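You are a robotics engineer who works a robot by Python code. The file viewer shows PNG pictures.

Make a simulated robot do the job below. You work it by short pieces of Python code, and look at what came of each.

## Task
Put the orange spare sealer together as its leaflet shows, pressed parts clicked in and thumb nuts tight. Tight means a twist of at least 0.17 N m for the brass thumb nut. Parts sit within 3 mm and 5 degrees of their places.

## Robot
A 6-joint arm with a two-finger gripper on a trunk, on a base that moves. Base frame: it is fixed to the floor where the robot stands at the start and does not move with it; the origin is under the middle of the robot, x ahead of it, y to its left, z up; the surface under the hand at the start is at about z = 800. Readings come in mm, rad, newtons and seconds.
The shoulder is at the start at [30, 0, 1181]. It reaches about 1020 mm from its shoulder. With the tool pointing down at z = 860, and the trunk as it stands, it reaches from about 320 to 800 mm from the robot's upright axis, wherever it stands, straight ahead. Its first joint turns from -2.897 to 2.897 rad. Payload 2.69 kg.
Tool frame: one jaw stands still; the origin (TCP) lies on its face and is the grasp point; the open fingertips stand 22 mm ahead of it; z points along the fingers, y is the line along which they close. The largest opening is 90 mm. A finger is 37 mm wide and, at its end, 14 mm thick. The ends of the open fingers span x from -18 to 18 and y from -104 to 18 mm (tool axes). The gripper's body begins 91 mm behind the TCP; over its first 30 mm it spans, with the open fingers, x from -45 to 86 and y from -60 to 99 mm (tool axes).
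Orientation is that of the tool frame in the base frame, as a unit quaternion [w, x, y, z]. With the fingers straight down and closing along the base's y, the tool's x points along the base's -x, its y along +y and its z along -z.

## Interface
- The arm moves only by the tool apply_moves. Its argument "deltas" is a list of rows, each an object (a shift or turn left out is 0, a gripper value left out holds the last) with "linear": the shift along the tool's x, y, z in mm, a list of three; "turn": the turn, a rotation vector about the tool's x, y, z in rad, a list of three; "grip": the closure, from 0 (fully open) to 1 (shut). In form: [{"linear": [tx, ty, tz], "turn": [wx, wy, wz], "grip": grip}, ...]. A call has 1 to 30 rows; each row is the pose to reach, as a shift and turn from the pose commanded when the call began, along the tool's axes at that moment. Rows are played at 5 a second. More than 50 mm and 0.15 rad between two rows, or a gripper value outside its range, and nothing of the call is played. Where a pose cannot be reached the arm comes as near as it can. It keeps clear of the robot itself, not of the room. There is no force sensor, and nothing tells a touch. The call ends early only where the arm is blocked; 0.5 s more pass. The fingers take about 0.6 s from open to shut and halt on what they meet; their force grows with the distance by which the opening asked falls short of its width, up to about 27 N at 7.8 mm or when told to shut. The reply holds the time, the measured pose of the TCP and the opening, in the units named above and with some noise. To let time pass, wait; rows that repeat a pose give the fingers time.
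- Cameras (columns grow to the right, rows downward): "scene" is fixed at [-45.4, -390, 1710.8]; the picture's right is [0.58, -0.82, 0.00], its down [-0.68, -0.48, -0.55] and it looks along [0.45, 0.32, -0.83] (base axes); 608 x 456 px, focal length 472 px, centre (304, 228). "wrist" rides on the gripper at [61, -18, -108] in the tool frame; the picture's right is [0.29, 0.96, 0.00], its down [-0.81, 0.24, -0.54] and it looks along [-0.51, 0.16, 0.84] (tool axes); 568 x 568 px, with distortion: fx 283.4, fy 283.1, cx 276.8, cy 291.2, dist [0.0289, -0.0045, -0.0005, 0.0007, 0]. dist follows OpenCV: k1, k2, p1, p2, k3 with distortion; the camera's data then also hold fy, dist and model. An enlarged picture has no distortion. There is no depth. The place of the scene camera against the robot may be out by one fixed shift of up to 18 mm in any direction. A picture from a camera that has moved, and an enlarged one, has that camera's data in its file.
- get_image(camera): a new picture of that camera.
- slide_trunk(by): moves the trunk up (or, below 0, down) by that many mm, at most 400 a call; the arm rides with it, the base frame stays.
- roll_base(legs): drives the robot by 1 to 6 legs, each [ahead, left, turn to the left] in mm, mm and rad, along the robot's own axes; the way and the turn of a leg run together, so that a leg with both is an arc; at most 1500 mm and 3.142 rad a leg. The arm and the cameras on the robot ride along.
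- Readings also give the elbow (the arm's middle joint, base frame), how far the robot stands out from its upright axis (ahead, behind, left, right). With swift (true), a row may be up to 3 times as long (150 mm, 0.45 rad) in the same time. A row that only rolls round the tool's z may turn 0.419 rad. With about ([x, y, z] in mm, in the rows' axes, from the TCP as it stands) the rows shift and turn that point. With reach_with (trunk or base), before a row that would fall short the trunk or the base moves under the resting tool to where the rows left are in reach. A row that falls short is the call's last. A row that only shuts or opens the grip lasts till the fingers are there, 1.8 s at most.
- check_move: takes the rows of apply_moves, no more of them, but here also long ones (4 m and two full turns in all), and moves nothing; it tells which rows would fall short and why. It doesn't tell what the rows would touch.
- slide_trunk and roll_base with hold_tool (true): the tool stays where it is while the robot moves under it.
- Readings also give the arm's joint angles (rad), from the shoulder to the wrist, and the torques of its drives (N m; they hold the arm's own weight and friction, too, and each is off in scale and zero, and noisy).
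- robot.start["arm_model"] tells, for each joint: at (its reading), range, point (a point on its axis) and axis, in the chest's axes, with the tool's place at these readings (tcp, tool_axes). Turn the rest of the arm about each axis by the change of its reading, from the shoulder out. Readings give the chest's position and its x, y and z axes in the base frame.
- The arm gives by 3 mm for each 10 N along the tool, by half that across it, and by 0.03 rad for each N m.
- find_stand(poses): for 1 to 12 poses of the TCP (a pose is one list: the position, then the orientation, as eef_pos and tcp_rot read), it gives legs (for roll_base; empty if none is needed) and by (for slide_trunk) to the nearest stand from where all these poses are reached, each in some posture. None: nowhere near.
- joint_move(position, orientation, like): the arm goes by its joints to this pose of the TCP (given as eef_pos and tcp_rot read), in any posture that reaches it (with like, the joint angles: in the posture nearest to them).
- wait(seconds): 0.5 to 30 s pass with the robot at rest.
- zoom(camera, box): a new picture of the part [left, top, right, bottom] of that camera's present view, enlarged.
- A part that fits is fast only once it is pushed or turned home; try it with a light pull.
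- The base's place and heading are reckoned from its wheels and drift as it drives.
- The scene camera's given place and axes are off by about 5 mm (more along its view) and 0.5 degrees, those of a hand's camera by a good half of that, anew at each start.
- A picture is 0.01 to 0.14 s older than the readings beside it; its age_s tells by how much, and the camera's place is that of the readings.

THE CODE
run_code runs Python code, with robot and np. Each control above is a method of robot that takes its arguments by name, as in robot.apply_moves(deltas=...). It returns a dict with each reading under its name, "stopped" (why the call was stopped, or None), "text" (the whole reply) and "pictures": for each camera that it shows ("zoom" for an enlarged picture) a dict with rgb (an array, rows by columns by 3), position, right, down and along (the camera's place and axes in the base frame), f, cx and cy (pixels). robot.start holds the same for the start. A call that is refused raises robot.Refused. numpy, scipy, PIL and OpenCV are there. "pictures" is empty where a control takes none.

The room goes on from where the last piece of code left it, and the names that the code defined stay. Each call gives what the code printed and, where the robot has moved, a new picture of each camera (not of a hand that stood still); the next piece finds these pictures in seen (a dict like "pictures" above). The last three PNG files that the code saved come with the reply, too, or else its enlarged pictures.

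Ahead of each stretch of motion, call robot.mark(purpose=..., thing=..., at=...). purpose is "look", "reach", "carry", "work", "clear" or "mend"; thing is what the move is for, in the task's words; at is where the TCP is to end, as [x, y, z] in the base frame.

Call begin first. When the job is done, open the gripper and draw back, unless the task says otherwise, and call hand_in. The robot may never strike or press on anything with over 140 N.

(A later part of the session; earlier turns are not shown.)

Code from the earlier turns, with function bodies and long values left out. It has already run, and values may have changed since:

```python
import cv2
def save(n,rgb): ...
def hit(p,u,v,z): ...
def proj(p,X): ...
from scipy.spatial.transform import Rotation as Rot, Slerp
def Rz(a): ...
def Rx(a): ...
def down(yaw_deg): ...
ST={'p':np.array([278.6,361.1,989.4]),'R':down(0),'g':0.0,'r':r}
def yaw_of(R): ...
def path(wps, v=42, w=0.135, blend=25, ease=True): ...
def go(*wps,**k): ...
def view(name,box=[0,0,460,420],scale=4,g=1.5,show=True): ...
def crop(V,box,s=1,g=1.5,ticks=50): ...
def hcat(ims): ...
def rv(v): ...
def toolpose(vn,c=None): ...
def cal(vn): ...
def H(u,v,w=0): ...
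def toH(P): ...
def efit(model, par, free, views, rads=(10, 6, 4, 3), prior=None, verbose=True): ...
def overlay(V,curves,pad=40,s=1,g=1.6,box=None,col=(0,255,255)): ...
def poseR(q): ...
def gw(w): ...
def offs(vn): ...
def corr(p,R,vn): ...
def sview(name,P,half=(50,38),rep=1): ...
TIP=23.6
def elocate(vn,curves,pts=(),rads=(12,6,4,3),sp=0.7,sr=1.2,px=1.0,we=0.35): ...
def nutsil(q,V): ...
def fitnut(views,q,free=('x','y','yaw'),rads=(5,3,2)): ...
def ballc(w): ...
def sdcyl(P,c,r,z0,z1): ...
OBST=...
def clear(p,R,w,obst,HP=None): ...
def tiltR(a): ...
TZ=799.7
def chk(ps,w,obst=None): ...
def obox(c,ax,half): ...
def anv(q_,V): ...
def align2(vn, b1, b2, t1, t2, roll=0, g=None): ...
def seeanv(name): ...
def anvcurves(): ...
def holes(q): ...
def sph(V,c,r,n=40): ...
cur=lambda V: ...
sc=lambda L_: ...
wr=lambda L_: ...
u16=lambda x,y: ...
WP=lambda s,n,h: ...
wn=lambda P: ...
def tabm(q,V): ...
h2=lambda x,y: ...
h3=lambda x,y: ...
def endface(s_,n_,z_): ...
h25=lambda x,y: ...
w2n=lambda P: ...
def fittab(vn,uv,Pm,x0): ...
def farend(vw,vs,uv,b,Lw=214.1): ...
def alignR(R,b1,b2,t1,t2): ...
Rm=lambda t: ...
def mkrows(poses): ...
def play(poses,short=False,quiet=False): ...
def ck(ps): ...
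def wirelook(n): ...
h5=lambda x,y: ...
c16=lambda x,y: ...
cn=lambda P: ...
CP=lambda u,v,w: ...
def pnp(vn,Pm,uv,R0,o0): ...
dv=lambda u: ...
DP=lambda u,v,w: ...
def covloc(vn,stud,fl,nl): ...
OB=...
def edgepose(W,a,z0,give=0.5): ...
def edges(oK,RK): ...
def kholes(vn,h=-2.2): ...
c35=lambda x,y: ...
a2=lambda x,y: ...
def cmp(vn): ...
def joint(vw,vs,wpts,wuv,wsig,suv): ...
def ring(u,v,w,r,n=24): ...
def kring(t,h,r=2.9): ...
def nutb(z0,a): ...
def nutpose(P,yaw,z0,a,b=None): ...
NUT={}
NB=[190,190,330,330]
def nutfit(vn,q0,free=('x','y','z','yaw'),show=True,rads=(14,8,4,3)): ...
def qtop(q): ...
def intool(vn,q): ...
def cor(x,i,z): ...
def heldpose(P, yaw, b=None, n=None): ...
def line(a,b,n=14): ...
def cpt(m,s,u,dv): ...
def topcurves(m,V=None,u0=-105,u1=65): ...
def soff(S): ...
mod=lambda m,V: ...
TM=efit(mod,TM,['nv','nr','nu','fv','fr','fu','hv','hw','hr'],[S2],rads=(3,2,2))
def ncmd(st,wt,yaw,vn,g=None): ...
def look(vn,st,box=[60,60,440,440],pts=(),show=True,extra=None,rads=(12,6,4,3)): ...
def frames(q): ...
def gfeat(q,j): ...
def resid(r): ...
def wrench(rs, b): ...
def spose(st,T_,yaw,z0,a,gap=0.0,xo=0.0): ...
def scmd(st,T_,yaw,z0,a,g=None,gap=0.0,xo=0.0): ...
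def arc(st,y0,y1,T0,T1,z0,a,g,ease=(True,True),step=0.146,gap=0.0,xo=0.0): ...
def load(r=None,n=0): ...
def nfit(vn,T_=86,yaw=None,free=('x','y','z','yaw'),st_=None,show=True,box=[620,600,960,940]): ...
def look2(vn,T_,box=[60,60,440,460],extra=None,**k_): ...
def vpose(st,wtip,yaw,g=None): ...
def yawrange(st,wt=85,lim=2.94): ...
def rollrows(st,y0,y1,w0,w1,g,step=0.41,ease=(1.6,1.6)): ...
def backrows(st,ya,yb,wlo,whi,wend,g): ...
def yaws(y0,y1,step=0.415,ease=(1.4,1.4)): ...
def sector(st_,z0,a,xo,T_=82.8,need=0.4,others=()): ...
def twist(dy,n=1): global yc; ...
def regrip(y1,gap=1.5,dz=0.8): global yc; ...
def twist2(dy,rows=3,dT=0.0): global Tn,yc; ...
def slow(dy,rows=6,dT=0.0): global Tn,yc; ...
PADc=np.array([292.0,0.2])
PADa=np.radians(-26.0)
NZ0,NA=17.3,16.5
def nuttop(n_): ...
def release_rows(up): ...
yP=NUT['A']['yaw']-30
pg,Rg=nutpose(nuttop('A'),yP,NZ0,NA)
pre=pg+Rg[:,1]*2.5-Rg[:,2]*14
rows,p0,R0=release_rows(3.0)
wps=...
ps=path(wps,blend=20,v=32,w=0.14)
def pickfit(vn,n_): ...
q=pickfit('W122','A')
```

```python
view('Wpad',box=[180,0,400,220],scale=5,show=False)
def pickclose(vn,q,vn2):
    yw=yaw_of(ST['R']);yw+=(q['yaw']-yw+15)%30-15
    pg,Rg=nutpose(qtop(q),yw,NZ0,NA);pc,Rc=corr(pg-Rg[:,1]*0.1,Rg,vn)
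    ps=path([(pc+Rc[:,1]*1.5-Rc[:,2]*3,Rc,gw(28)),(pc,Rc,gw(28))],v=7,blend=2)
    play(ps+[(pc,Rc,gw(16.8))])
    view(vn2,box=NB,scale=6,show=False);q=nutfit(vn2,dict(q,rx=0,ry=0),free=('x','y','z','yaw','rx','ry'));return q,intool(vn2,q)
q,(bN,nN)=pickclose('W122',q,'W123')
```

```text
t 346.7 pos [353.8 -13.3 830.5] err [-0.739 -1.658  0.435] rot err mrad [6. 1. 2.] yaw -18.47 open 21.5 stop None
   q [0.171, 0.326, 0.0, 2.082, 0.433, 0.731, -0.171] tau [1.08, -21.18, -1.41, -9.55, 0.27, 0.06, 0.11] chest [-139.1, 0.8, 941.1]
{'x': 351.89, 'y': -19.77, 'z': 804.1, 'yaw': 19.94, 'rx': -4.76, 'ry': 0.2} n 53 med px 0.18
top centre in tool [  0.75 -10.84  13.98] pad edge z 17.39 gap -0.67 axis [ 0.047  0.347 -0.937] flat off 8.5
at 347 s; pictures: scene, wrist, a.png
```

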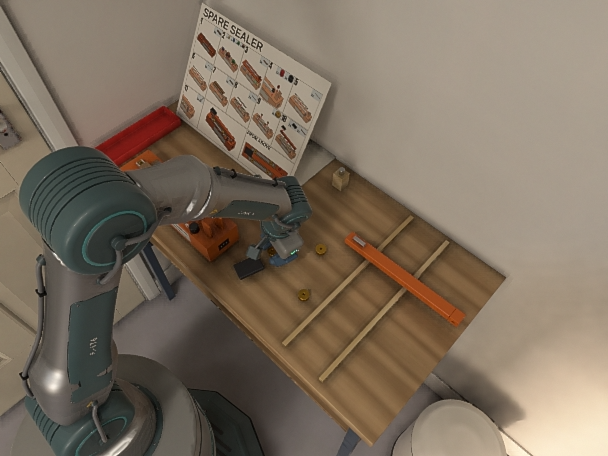

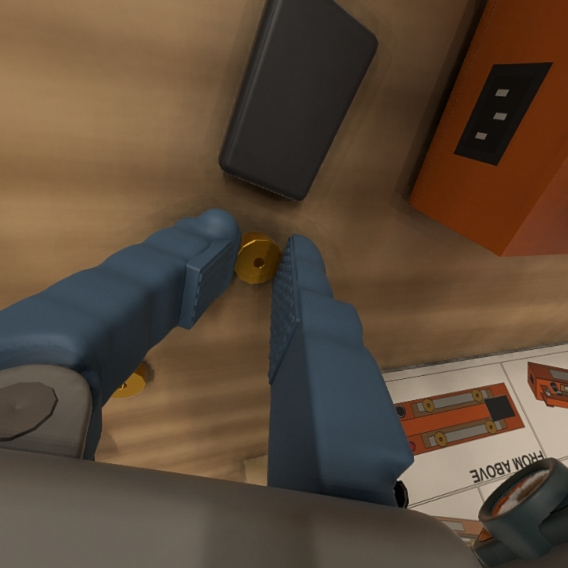

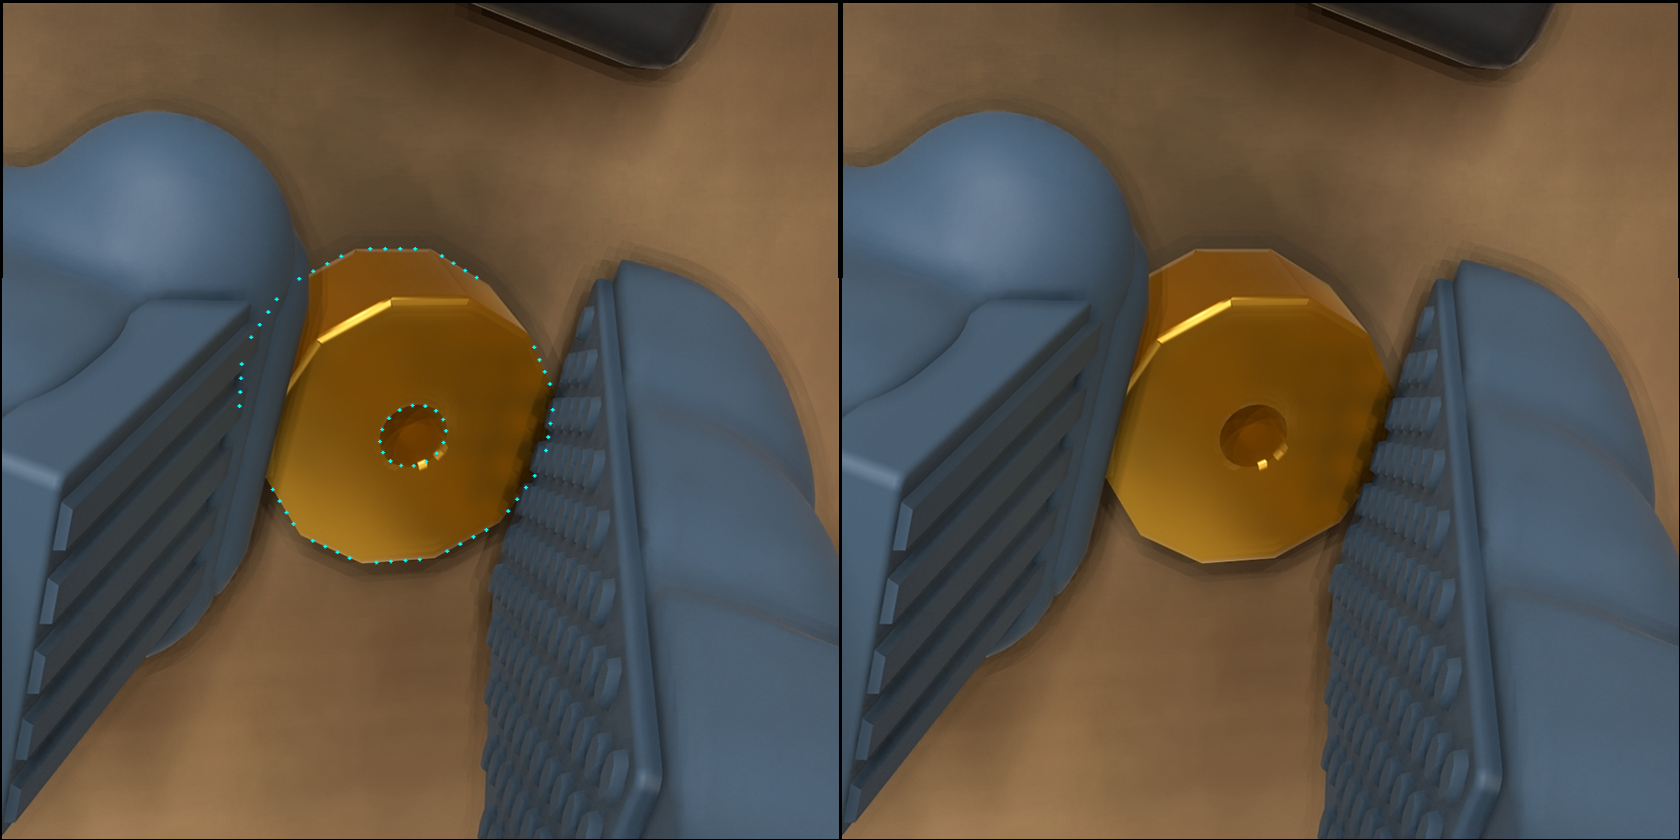

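```python
st=(40,29);t0=ST['p']+ST['R']@bN
OCc=np.array([-0.8,-0.7,1.0])
def hp(P,yaw): p_,R_=heldpose(P,yaw);return p_-OCc,R_,None
wps=[(ST['p']+[0,0,22],None,None),hp(H(175,62,112),45),hp(H(85,45,125),112),hp(H(40,29,110),133),hp(H(40,29,100),135)]
ps=path(wps,blend=18,v=32,w=0.14);ck(ps);chk(ps,22)
print([toH(p_+R_@bN).round(0).tolist() for p_,R_,g_ in ps])
robot.mark(purpose='carry',thing='brass thumb nut',at=hp(H(40,29,86),135)[0].tolist())
```

```text
22 every row is in reach
least clearance (15.249190748696591, 'hat')
[[240.0, 69.0, 25.0], [236.0, 69.0, 41.0], [229.0, 68.0, 50.0], [221.0, 68.0, 60.0], [213.0, 67.0, 69.0], [204.0, 66.0, 78.0], [196.0, 65.0, 87.0], [188.0, 64.0, 96.0], [179.0, 63.0, 104.0], [170.0, 62.0, 110.0], [160.0, 60.0, 113.0], [150.0, 59.0, 115.0], [139.0, 57.0, 116.0], [129.0, 55.0, 118.0], [118.0, 53.0, 119.0], [108.0, 51.0, 121.0], [97.0, 49.0, 122.0], [86.0, 46.0, 123.0], [71.0, 41.0, 120.0], [54.0, 35.0, 114.0], [40.0, 30.0, 108.0], [39.0, 30.0, 99.0]]
at 347 s; pictures: scene, wrist
```

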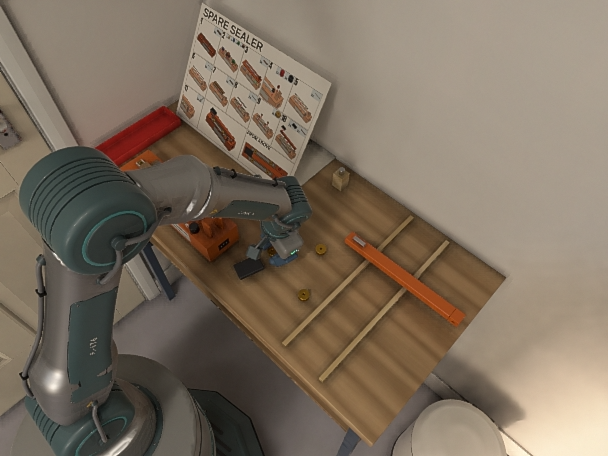

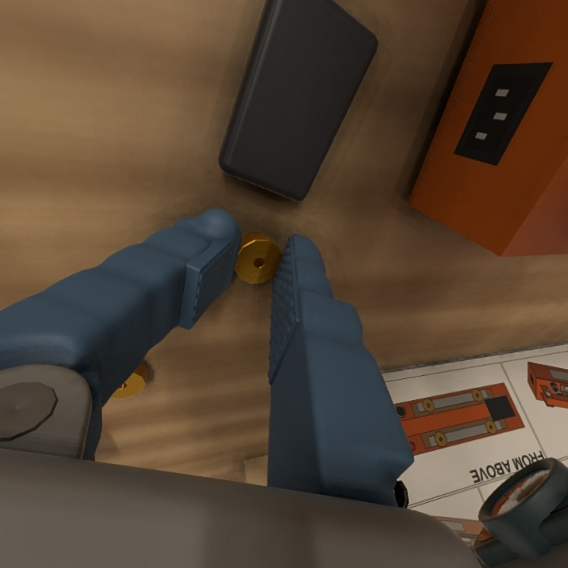

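```python
play(ps)
def heldlook(vn,st_,extra=None):
    global bN,nN
    view(vn,box=[40,40,460,470],scale=4,show=False)
    rings=[ring(*s_,79,1.65,10) for s_ in FREE if s_!=st_]
    elocate(vn,topcurves(TM),(),sp=1.2,sr=2.5)
    C=cal(vn);p_,R_=toolpose(vn);t_=p_+R_@bN
    qh=efit(nutsil,dict(x=t_[0],y=t_[1],z=t_[2]-10,h=10,r=12,yaw=yaw_of(R_)+FO,rx=0,ry=0),['x','y','z','yaw','rx','ry'],[C],rads=(10,6,4,3))
    b,n=intool(vn,qh);ax=poseR(qh)[:,2];print('top',toH(qtop(qh)).round(2),'hub',toH(qtop(qh)-14*ax).round(2),'offs',offs(vn)[0].round(2))
    save('a.png',overlay(C,topcurves(TM)+rings+[ring(*st_,68.8,2.5,12)]+nutsil(qh,C),s=1,g=1.5,box=[0,0,1680,1600]))
    return qh,b,n
FREE=[(40,29),(-80,-29),(-80,29)];FO=8.0
qh,b2,n2=heldlook('W124',st)
S=soff(sview('S124',H(*st,85),half=(30,30)));save('b.png',overlay(S,nutsil(qh,S),s=4,g=1.8,box=[40,40,320,320]))
```

```text
t 352.3 pos [335.4 183.3 917.7] err [ 0.328 -1.195  2.847] rot err mrad [7. 2. 0.] yaw 134.25 open 15.9 stop None
   q [-0.463, 0.433, 0.0, 1.653, -0.15, 1.375, -1.836] tau [1.46, -25.74, -1.27, -11.68, -0.27, 0.3, 0.08] chest [-139.1, 0.7, 940.5]
view corr [-0.005  0.186  0.83   0.664  0.267 -0.321] edges px [-0.0, 0.9, -1.8, None, 0.8, 0.7, None, 0.1, -1.2, -0.6] pts []
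{'x': 343.85, 'y': 187.38, 'z': 900.8, 'yaw': 164.08, 'rx': -5.35, 'ry': -16.25} n 24 med px 0.67
top centre in tool [  6.19 -11.98   5.22] pad edge z 8.62 gap 0.48 axis [ 0.328  0.272 -0.905] flat off -0.1
top [ 39.75  36.2  111.33] hub [37.91 32.52 97.94] offs [-0.13 -0.85  4.24]
at 352 s; pictures: scene, wrist, a.png, b.png
```

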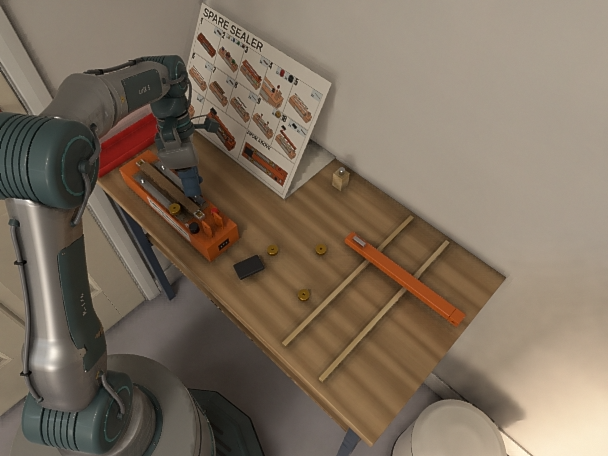

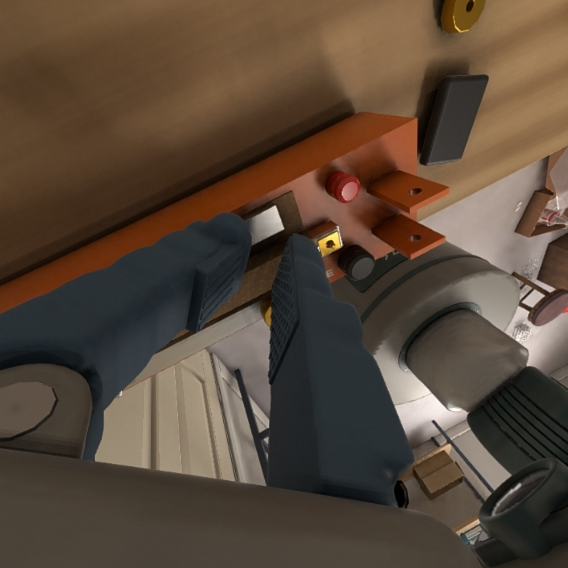

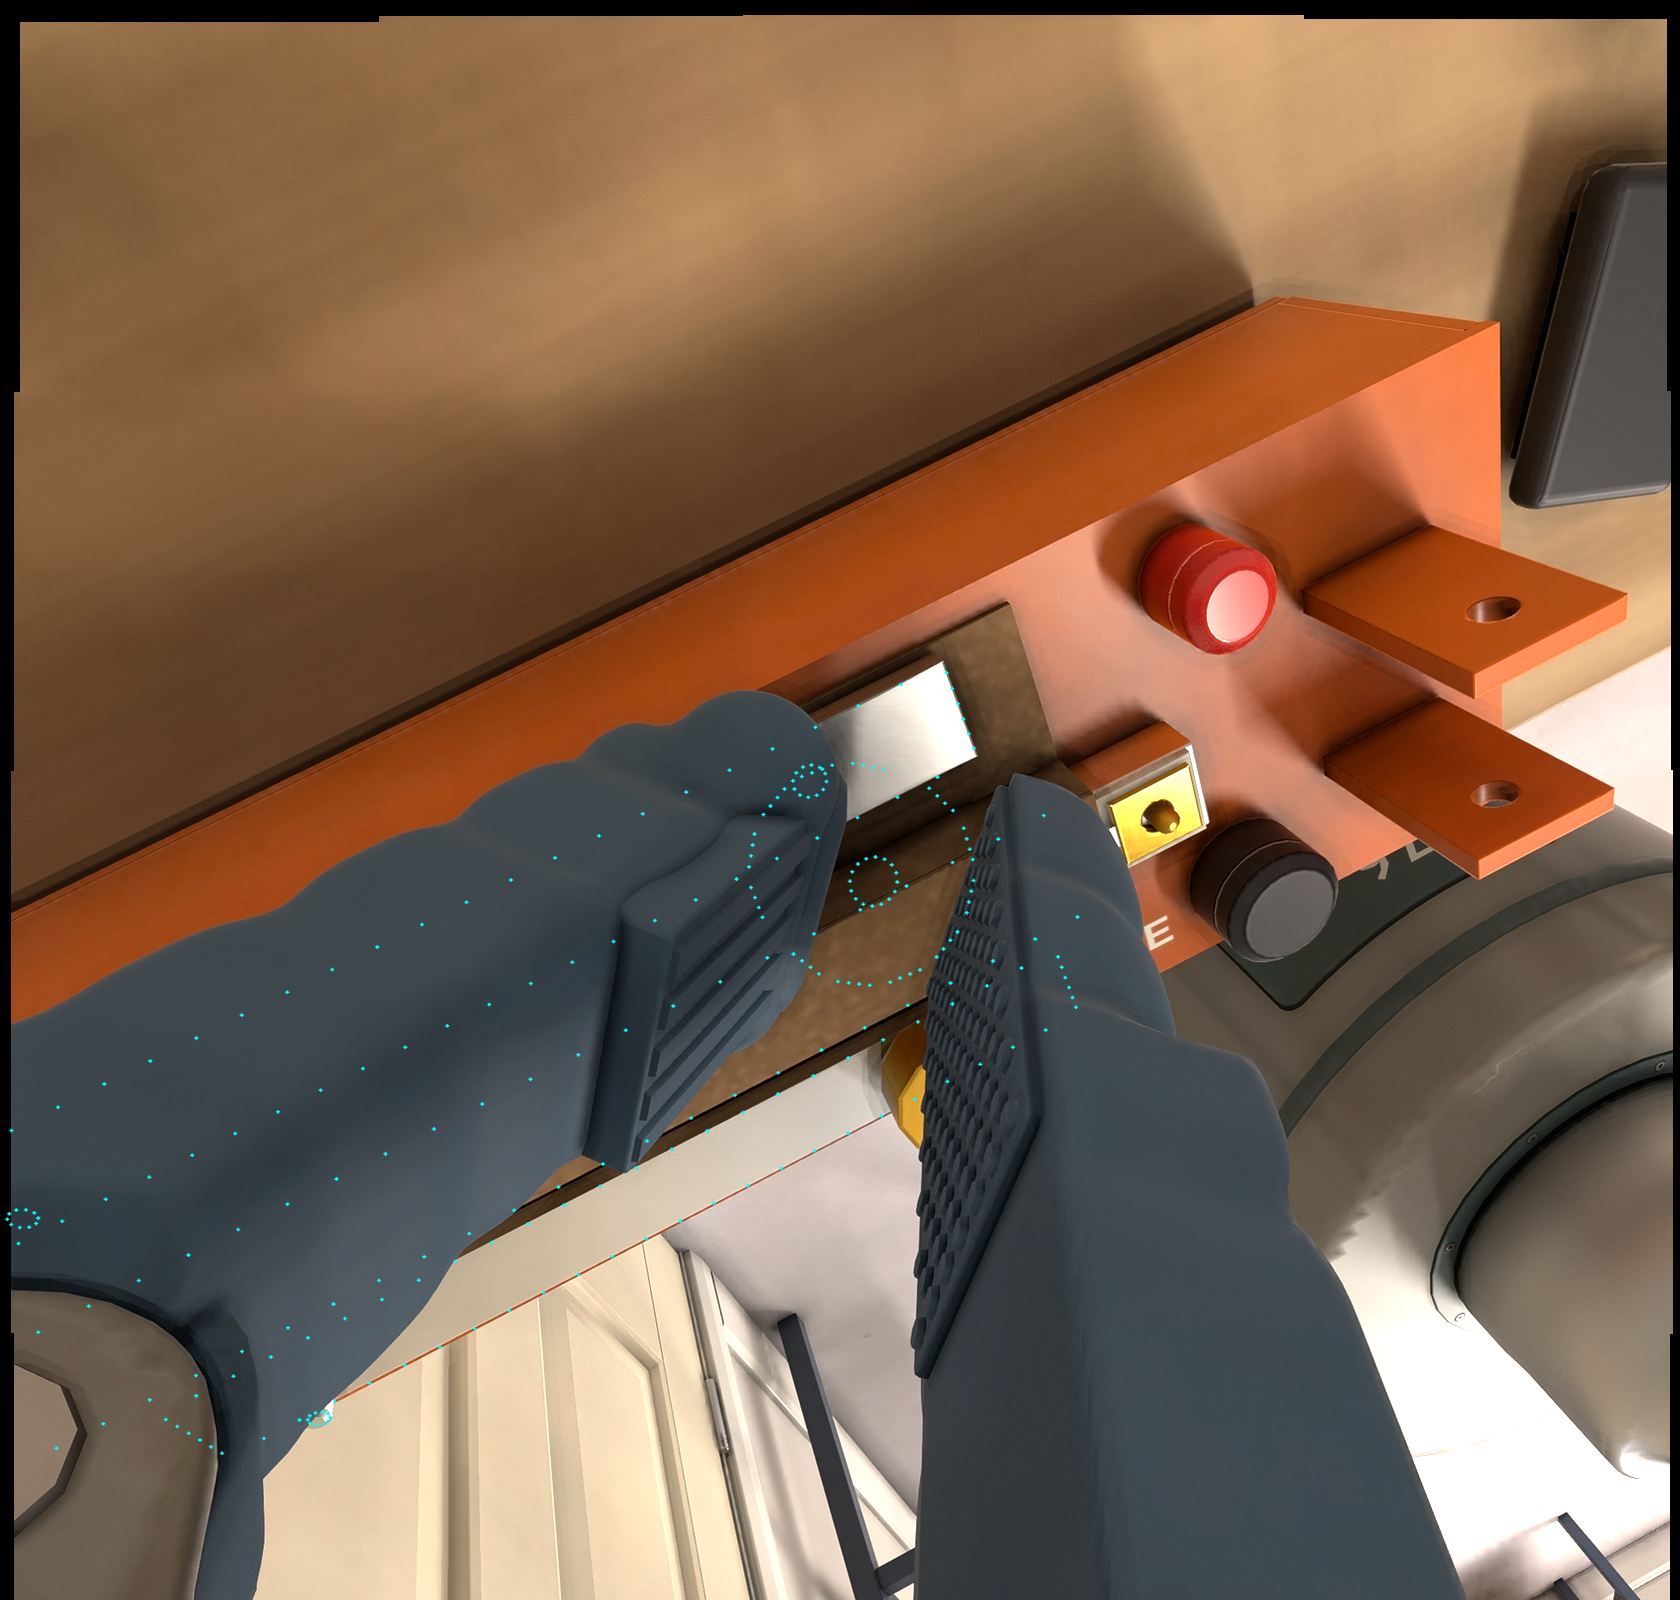

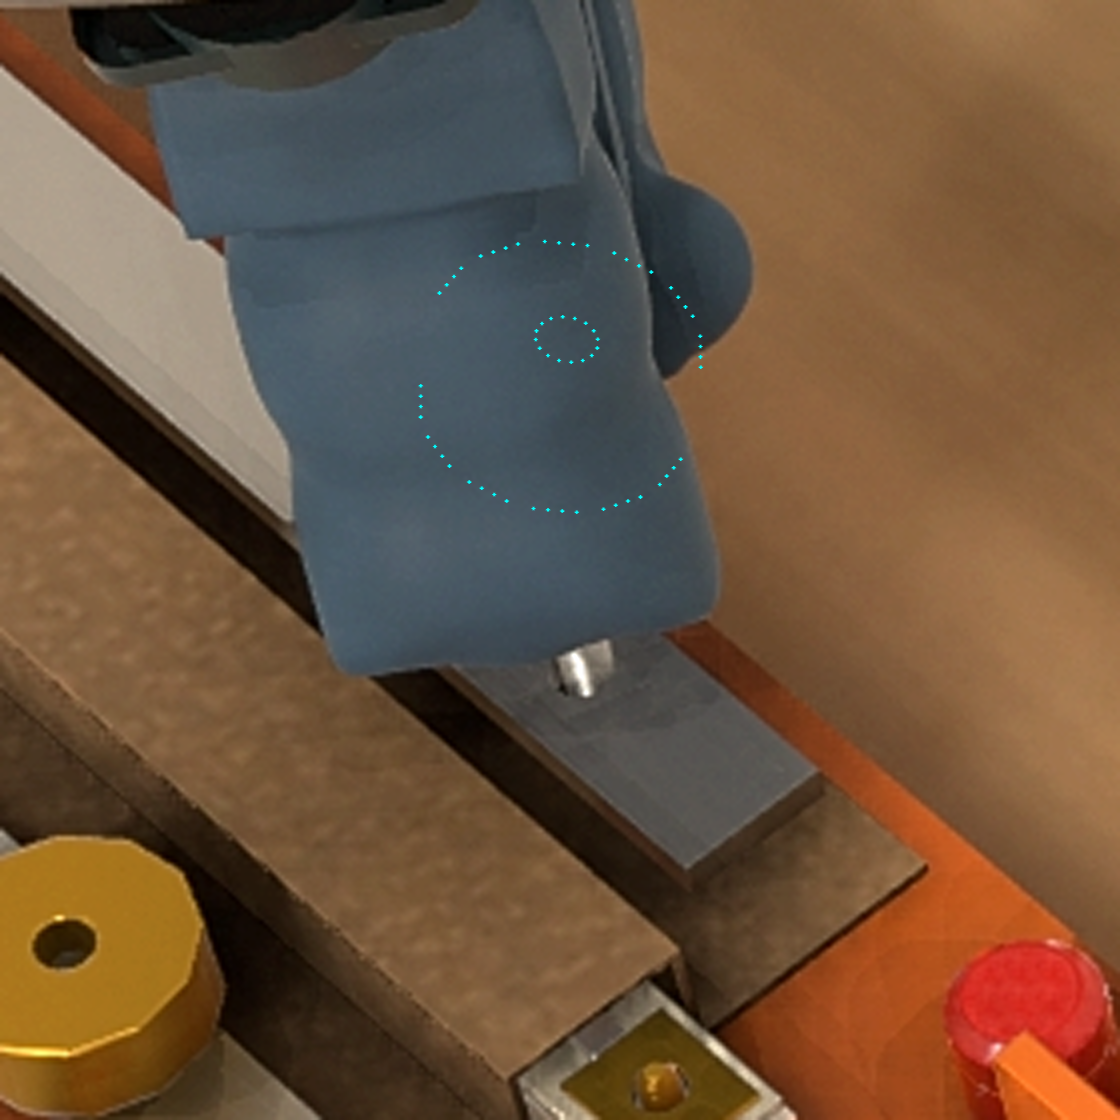

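```python
ST['R']=rv(np.array([5,1.5,-1])/1000)@ST['R'];ST['p']=ST['p']+[0.8,-0.4,1.7]
S=sview('SnA2',np.array([352,-18,808.]),half=(16,14),rep=3)
NUT['A']=fitnut([S],dict(x=352,y=-17,z=TZ+3.9,h=10,r=12,yaw=0),rads=(10,5,3,2))
save('a.png',hcat([overlay(S,nutsil(NUT['A'],S),s=4,g=1.6,box=[10,5,180,160]),crop(S,[10,5,180,160],4,1.6)]))
for z0,a in [(15,10),(14.5,9),(15.5,11),(14,8),(16,12)]:
    w,phi=edgepose(23,a,z0);p_,R_=nutpose([0,0,0],0,z0,a)
    print(z0,a,'open',w,'phi',phi,'to face',round(phi-a,1),'tip',(p_+R_@[0,0,TIP]).round(1),'ball',(p_+R_@np.r_[0,ballc(w)]).round(1))
```

```text
{'x': 355.49, 'y': -15.78, 'z': 803.6, 'h': 10, 'r': 12, 'yaw': 6.62} err px 0.55
15 10 open 21.6 phi 19.7 to face 9.7 tip [ 0.  13.5 -8.5] ball [  0.  -20.4   1.8]
14.5 9 open 21.7 phi 19.0 to face 10.0 tip [ 0.  13.4 -9. ] ball [  0.  -20.4   1.8]
15.5 11 open 21.4 phi 20.5 to face 9.5 tip [ 0.  13.5 -8. ] ball [  0.  -20.3   1.8]
14 8 open 21.8 phi 18.3 to face 10.3 tip [ 0.  13.3 -9.5] ball [  0.  -20.4   1.8]
16 12 open 21.3 phi 21.4 to face 9.4 tip [ 0.  13.6 -7.4] ball [  0.  -20.4   1.7]
at 352 s; pictures: a.png
```

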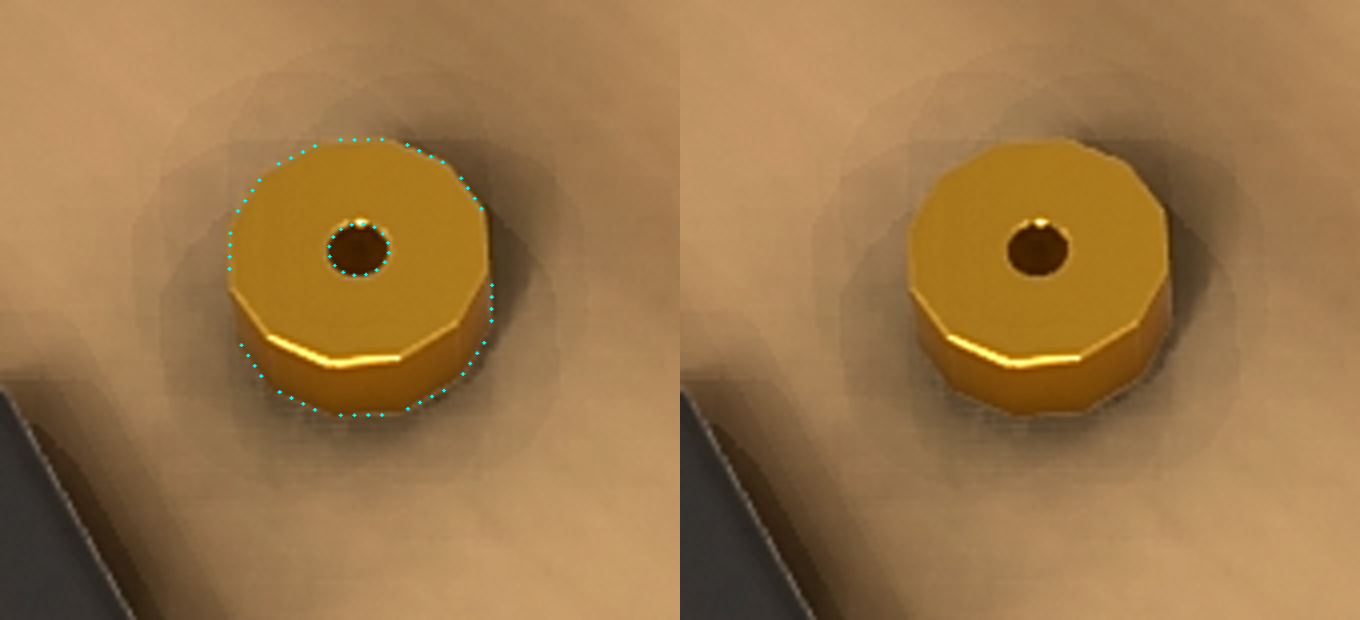

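```python
def polar(vn,q,r0=2.2,r1=4.6):
    C=cal(vn);th=np.radians(np.arange(0,360,0.5));rr=np.linspace(r0,r1,60);p_,R_=toolpose(vn);y0=np.radians(yaw_of(R_))
    Rq=poseR(dict(q,yaw=q['yaw']));ex=Rq@Rz(y0-np.radians(q['yaw']))
    P=qtop(q)+(rr[:,None,None]*np.stack([np.cos(th),np.sin(th),0*th],-1)[None])@ex.T
    uv=proj(C,P).astype(np.float32);im=cv2.remap(C['rgb'].astype(np.float32),uv[...,0],uv[...,1],cv2.INTER_CUBIC)
    g=np.log(im.sum(-1)+10);g=g-g[-8:].mean(0)[None]
    return np.clip(128+g*700,0,255).astype(np.uint8)
rows=[];PQ={}
for vn,q0 in [('W93',dict(NUT['B'],z=804)),('W97',dict(NUT['B'],x=229.7,y=-66.8,z=804.8,yaw=33)),('W122',dict(x=352.35,y=-19.2,z=804.6,h=10,r=12,yaw=11.5)),('W123',dict(x=351.9,y=-19.8,z=804.1,h=10,r=12,yaw=20,rx=-4.7,ry=0.2))]:
    PQ[vn]=efit(nutsil,q0,['x','y','z','yaw'],[cal(vn)],rads=(4,3),verbose=False);rows.append(polar(vn,PQ[vn]))
st_save=st;st=(39.9,-29.1)
for vn,T_ in [('W101',86.5),('W104',85.6),('W111',83),('W116',83)]:
    PQ[vn]=nfit(vn,T_,show=False);rows.append(polar(vn,PQ[vn]))
st=st_save
im=np.vstack([np.vstack([cv2.resize(r_,None,fx=2,fy=2),np.zeros((8,1440),np.uint8)]) for r_ in rows]);im[:, ::120][::3]=255
save('a.png',im)
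```

```text
nut top [ 39.62 -29.15  86.59] in tool [  0.54 -12.27  12.14] pad edge z 15.76 gap 0.83 yaw mod 30 1.6 flat off -0.5 err 0.41 n 64
nut top [ 39.71 -29.28  85.63] in tool [  1.43 -12.46  18.02] pad edge z 20.55 gap 0.73 yaw mod 30 27.1 flat off 5.1 err 0.42 n 48
nut top [ 39.89 -29.33  82.85] in tool [ -2.49 -11.46  14.7 ] pad edge z 18.93 gap 0.23 yaw mod 30 1.7 flat off -0.4 err 0.61 n 50
nut top [ 39.83 -29.58  83.32] in tool [ -0.37 -11.57  13.96] pad edge z 17.93 gap 0.25 yaw mod 30 6.5 flat off -0.7 err 0.64 n 59
at 352 s; pictures: a.png
```

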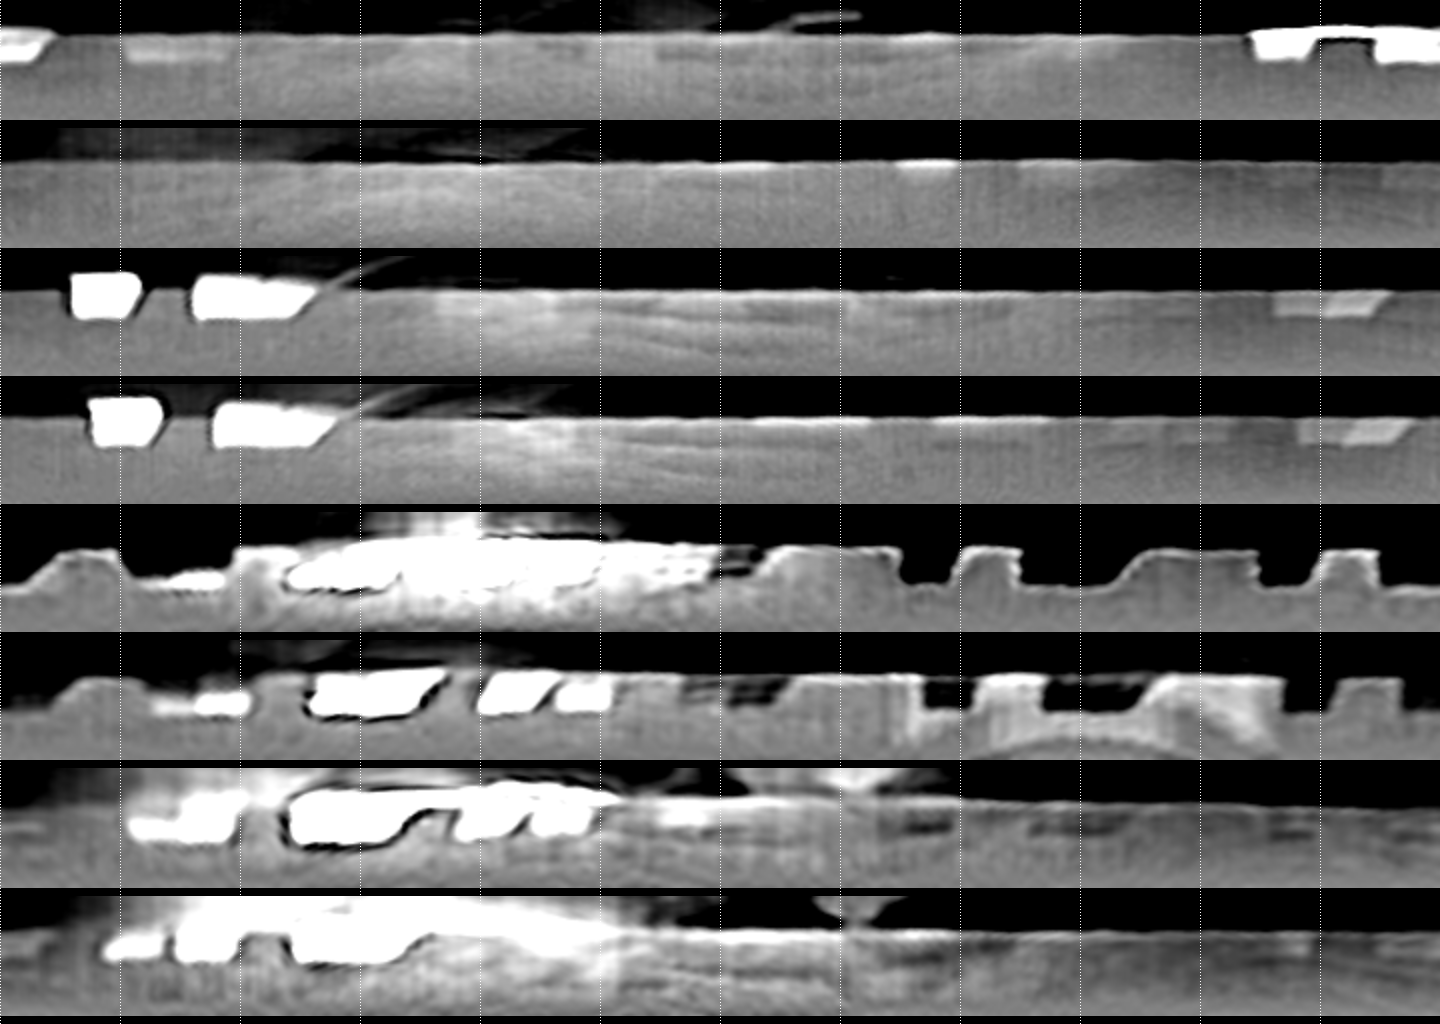

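```python
NZ0,NA=15.3,12.0
def nutb(z0,a,r=11.5): return np.array([0,0,z0])+Rx(np.radians(a))@[0,-r,0]
pg,Rg=nutpose(nuttop('A'),-20,NZ0,NA);pre=pg+Rg[:,1]*2.5-Rg[:,2]*15
wps=[(ST['p']+[0,-8,14],down(128)@tiltR(18),gw(22)),(H(130,58,138),down(70)@tiltR(15),gw(30)),(H(200,68,105),down(15)@tiltR(13),gw(30)),(pre+[0,3,16],down(-14)@tiltR(NA),gw(30)),(pre,Rg,gw(30))]
ps=path(wps,blend=18,v=32,w=0.145);ck(ps);chk(ps,28);print([round(clear(p_,R_,30,OB)[0]) for p_,R_,g_ in ps])
robot.mark(purpose='mend',thing='brass thumb nut',at=pg.tolist())
play(ps)
def showpolar(vn,q,ref='W104'):
    a=polar(vn,q);b=np.roll(polar(ref,PQ[ref]),-10,axis=1)
    im=np.vstack([np.vstack([cv2.resize(r_,None,fx=2,fy=2),np.zeros((8,1440),np.uint8)]) for r_ in (a,b)]);im[:, ::120][::3]=255;save('b.png',im)
q=pickfit('W125','A');showpolar('W125',q)
```

```text
21 every row is in reach
least clearance (18.42222624082353, 'earF')
[90, 100, 101, 103, 104, 105, 106, 107, 106, 103, 99, 91, 82, 76, 70, 63, 52, 40, 28, 17, 15]
t 357.6 pos [357.6  -8.6 844.6] err [-0.502 -0.006  0.542] rot err mrad [8. 1. 2.] yaw -19.95 open 30.0 stop None
   q [0.126, 0.309, 0.0, 2.049, 0.307, 0.761, 0.0] tau [0.99, -21.38, -1.91, -10.67, 0.21, -0.08, 0.02] chest [-138.4, 0.1, 941.3]
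{'x': 354.86, 'y': -15.87, 'z': 804.88, 'yaw': 10.97} n 64 med px 0.14
top centre in tool [  0.67 -14.36  27.77] pad edge z 30.26 gap 2.62 axis [ 0.003  0.214 -0.977] flat off 0.9
offs [0.22 0.05 1.02] [7. 1. 2.]
at 358 s; pictures: scene, wrist, a.png, b.png
```

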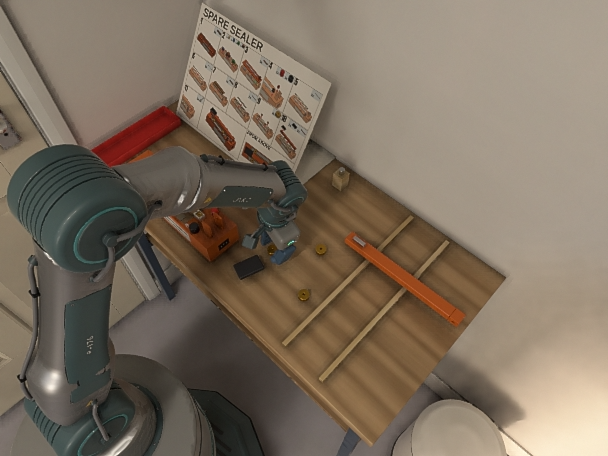

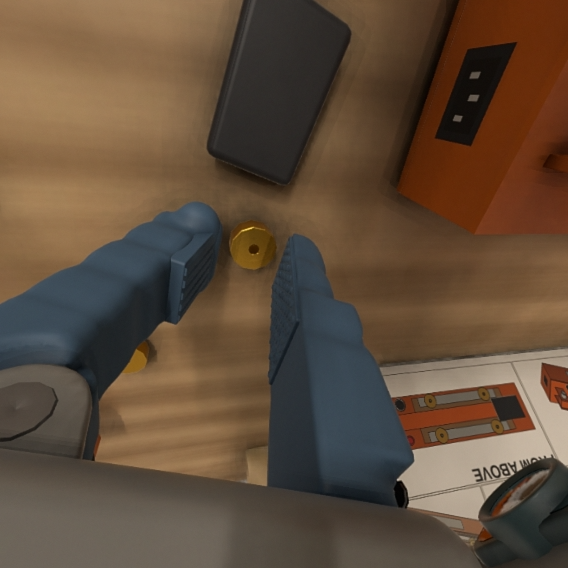

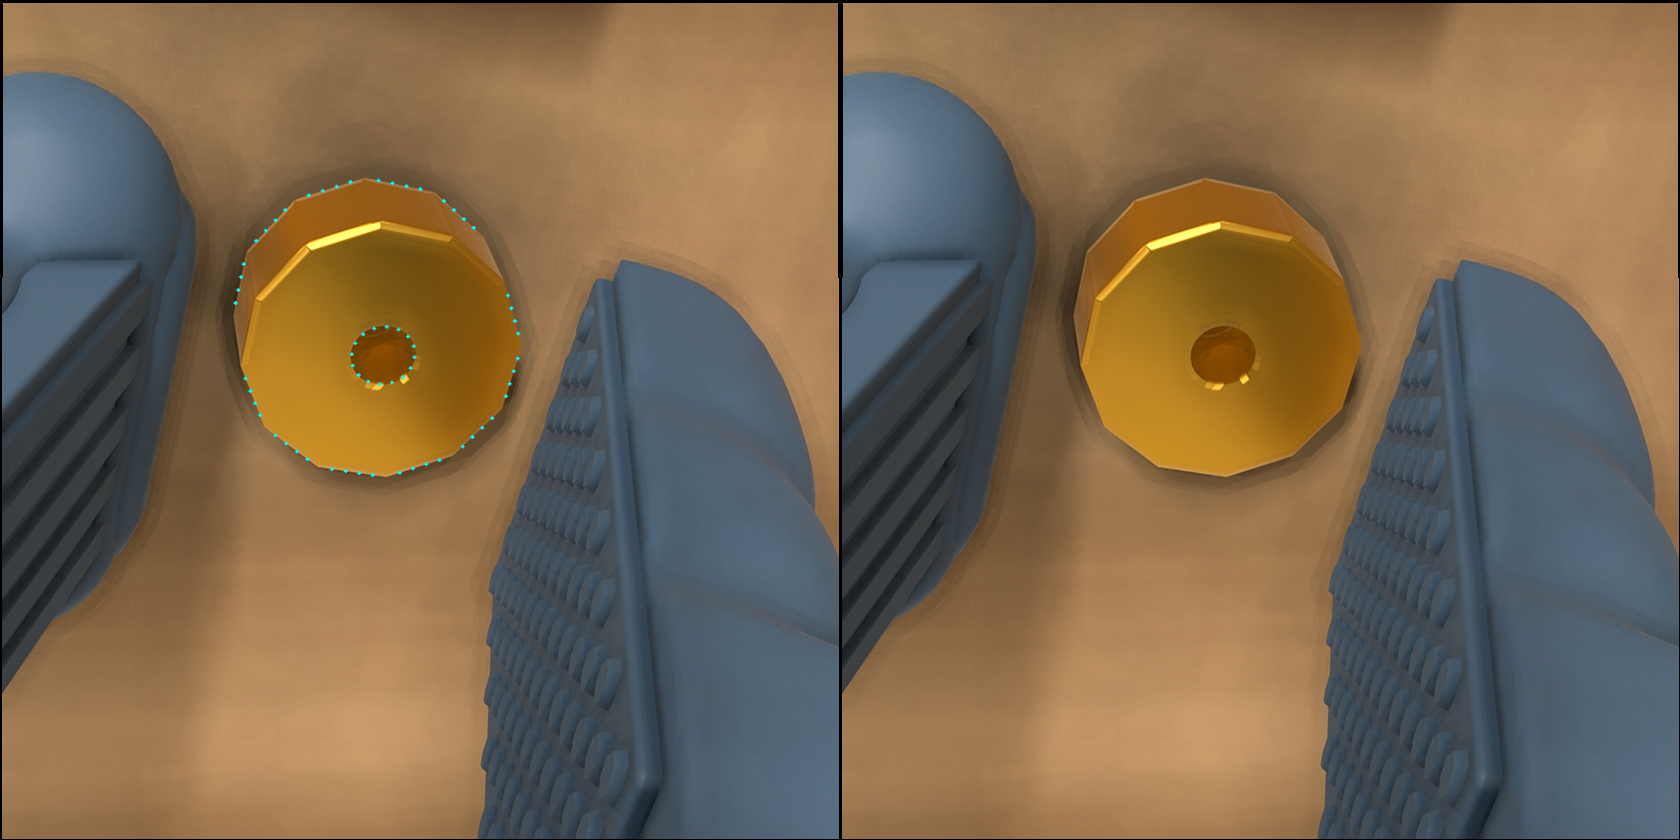

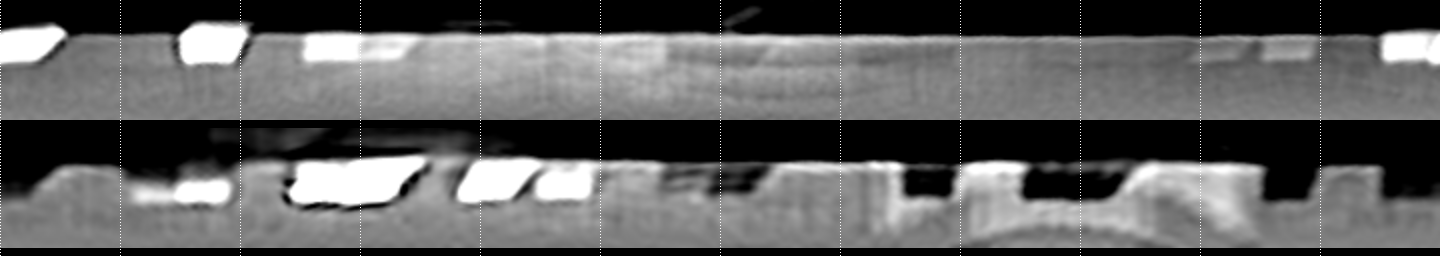

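```python
C=cal('W125');view('Wpad2',box=[180,0,400,220],scale=5,show=False);Cp=cal('Wpad2')
cs=[(150,760),(545,925),(865,165)];print([hit(Cp,*c_,812).round(1) for c_ in cs])
for y_ in (-41.5,-20,3.5):
    p_,R_=nutpose(qtop(q),y_,NZ0,NA);print(y_,clear(p_+R_[:,1]*1.5,R_,28,{'pad':OB['pad']}),clear(p_,R_,28,{'t':OB['table']}))
PB=np.array([[*(PADc+Rz(PADa)[:2,:2]@[a_,b_]),z_] for a_,b_ in [(-30.5,-21.5),(30.5,-21.5),(30.5,21.5),(-30.5,21.5)] for z_ in (800,816)])
save('a.png',overlay(Cp,[PB],s=1,g=2.0,box=[0,0,1100,1100]))
```

```text
[array([307.4, -30. , 812. ]), array([324.7,   4.5, 812. ]), array([270.8,  30.7, 812. ])]
-41.5 (4.645605689873513, 'pad') (3.8250870273425335, 't')
-20 (13.536136486050685, 'pad') (3.8250870273425335, 't')
3.5 (6.133605889696997, 'pad') (3.8250870273425335, 't')
at 358 s; pictures: a.png
```

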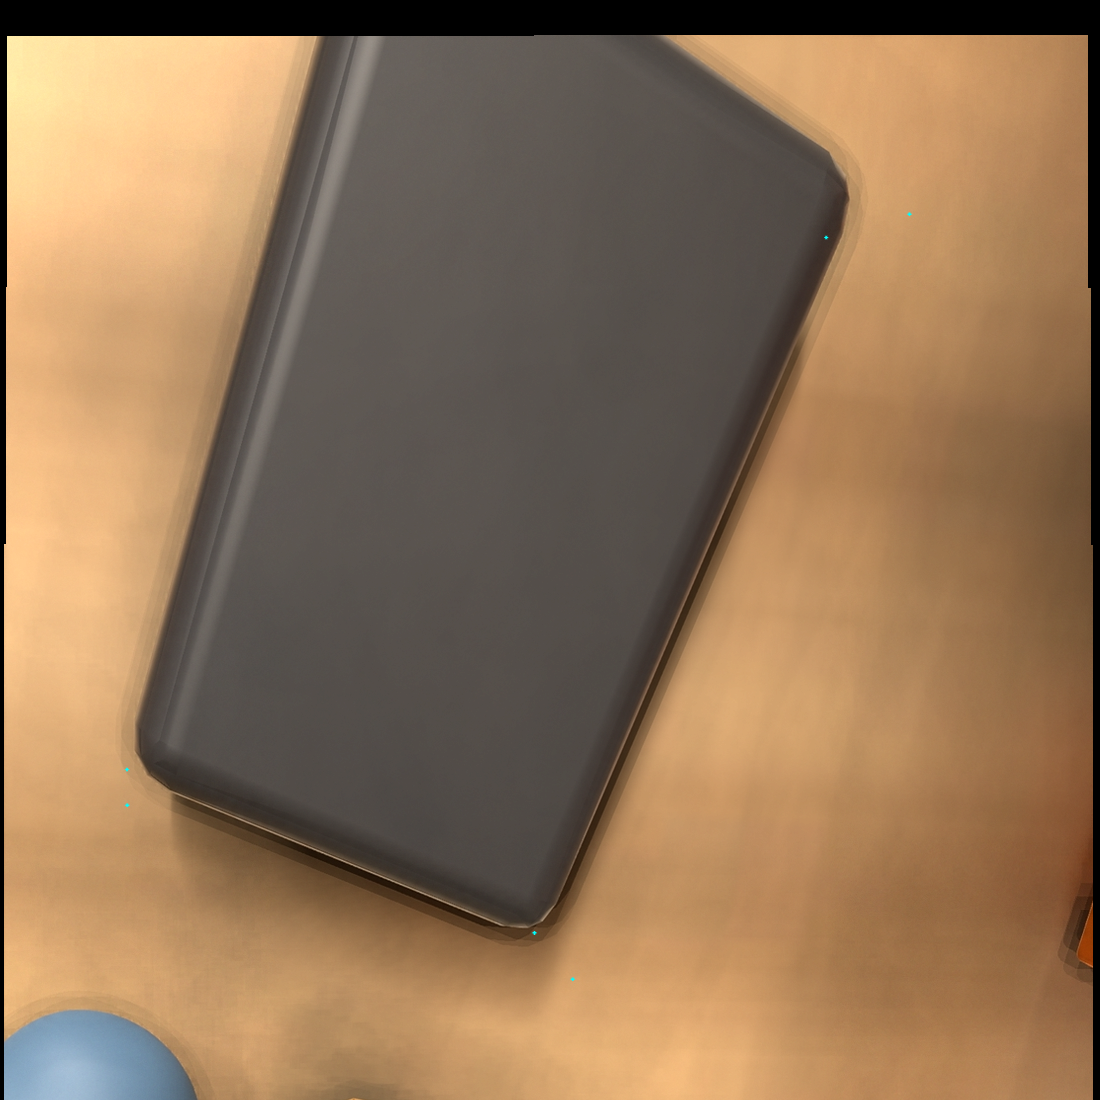

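```python
def itool(vn,q,r=11.5):
    p_,R_=toolpose(vn);b=R_.T@(qtop(q)-p_);n=R_.T@poseR(q)[:,2];a=np.arctan2(n[1],-n[2])
    print('top centre',b.round(2),'pad edge z %.2f gap %.2f'%(b[2]+r*np.sin(a),-b[1]-r*np.cos(a)),'lean to nut %.1f / %.1f'%(np.degrees(a),np.degrees(n[0])),'flat off %.1f'%((q['yaw']-yaw_of(R_)+15)%30-15));return b,n
def pickdown(vn,q,yw,vn2):
    pg,Rg=nutpose(qtop(q),yw,NZ0,NA);pc,Rc=corr(pg+Rg[:,1]*0.1,Rg,vn)
    go((pc+Rc[:,1]*1.8-Rc[:,2]*4,Rc,gw(28)),(pc,Rc,gw(28)),v=7,blend=2)
    view(vn2,box=NB,scale=6,show=False);q=nutfit(vn2,q);return q,itool(vn2,q)
q,_=pickdown('W125',q,3.5,'W126')
```

```text
t 359.1 pos [354.   -7.  829.1] err [-0.127  0.525  0.254] rot err mrad [8. 0. 1.] yaw 3.46 open 27.5 stop None
   q [0.124, 0.363, 0.0, 2.016, 0.286, 0.819, -0.386] tau [0.41, -22.34, -1.13, -9.93, 0.29, -0.07, 0.18] chest [-138.3, -0.0, 941.3]
{'x': 354.62, 'y': -16.03, 'z': 804.55, 'yaw': 10.99} n 64 med px 0.20
top centre [ -0.39 -11.64  12.52] pad edge z 14.93 gap 0.40 lean to nut 12.1 / -0.0 flat off 7.6
at 359 s; pictures: scene, wrist, a.png
```

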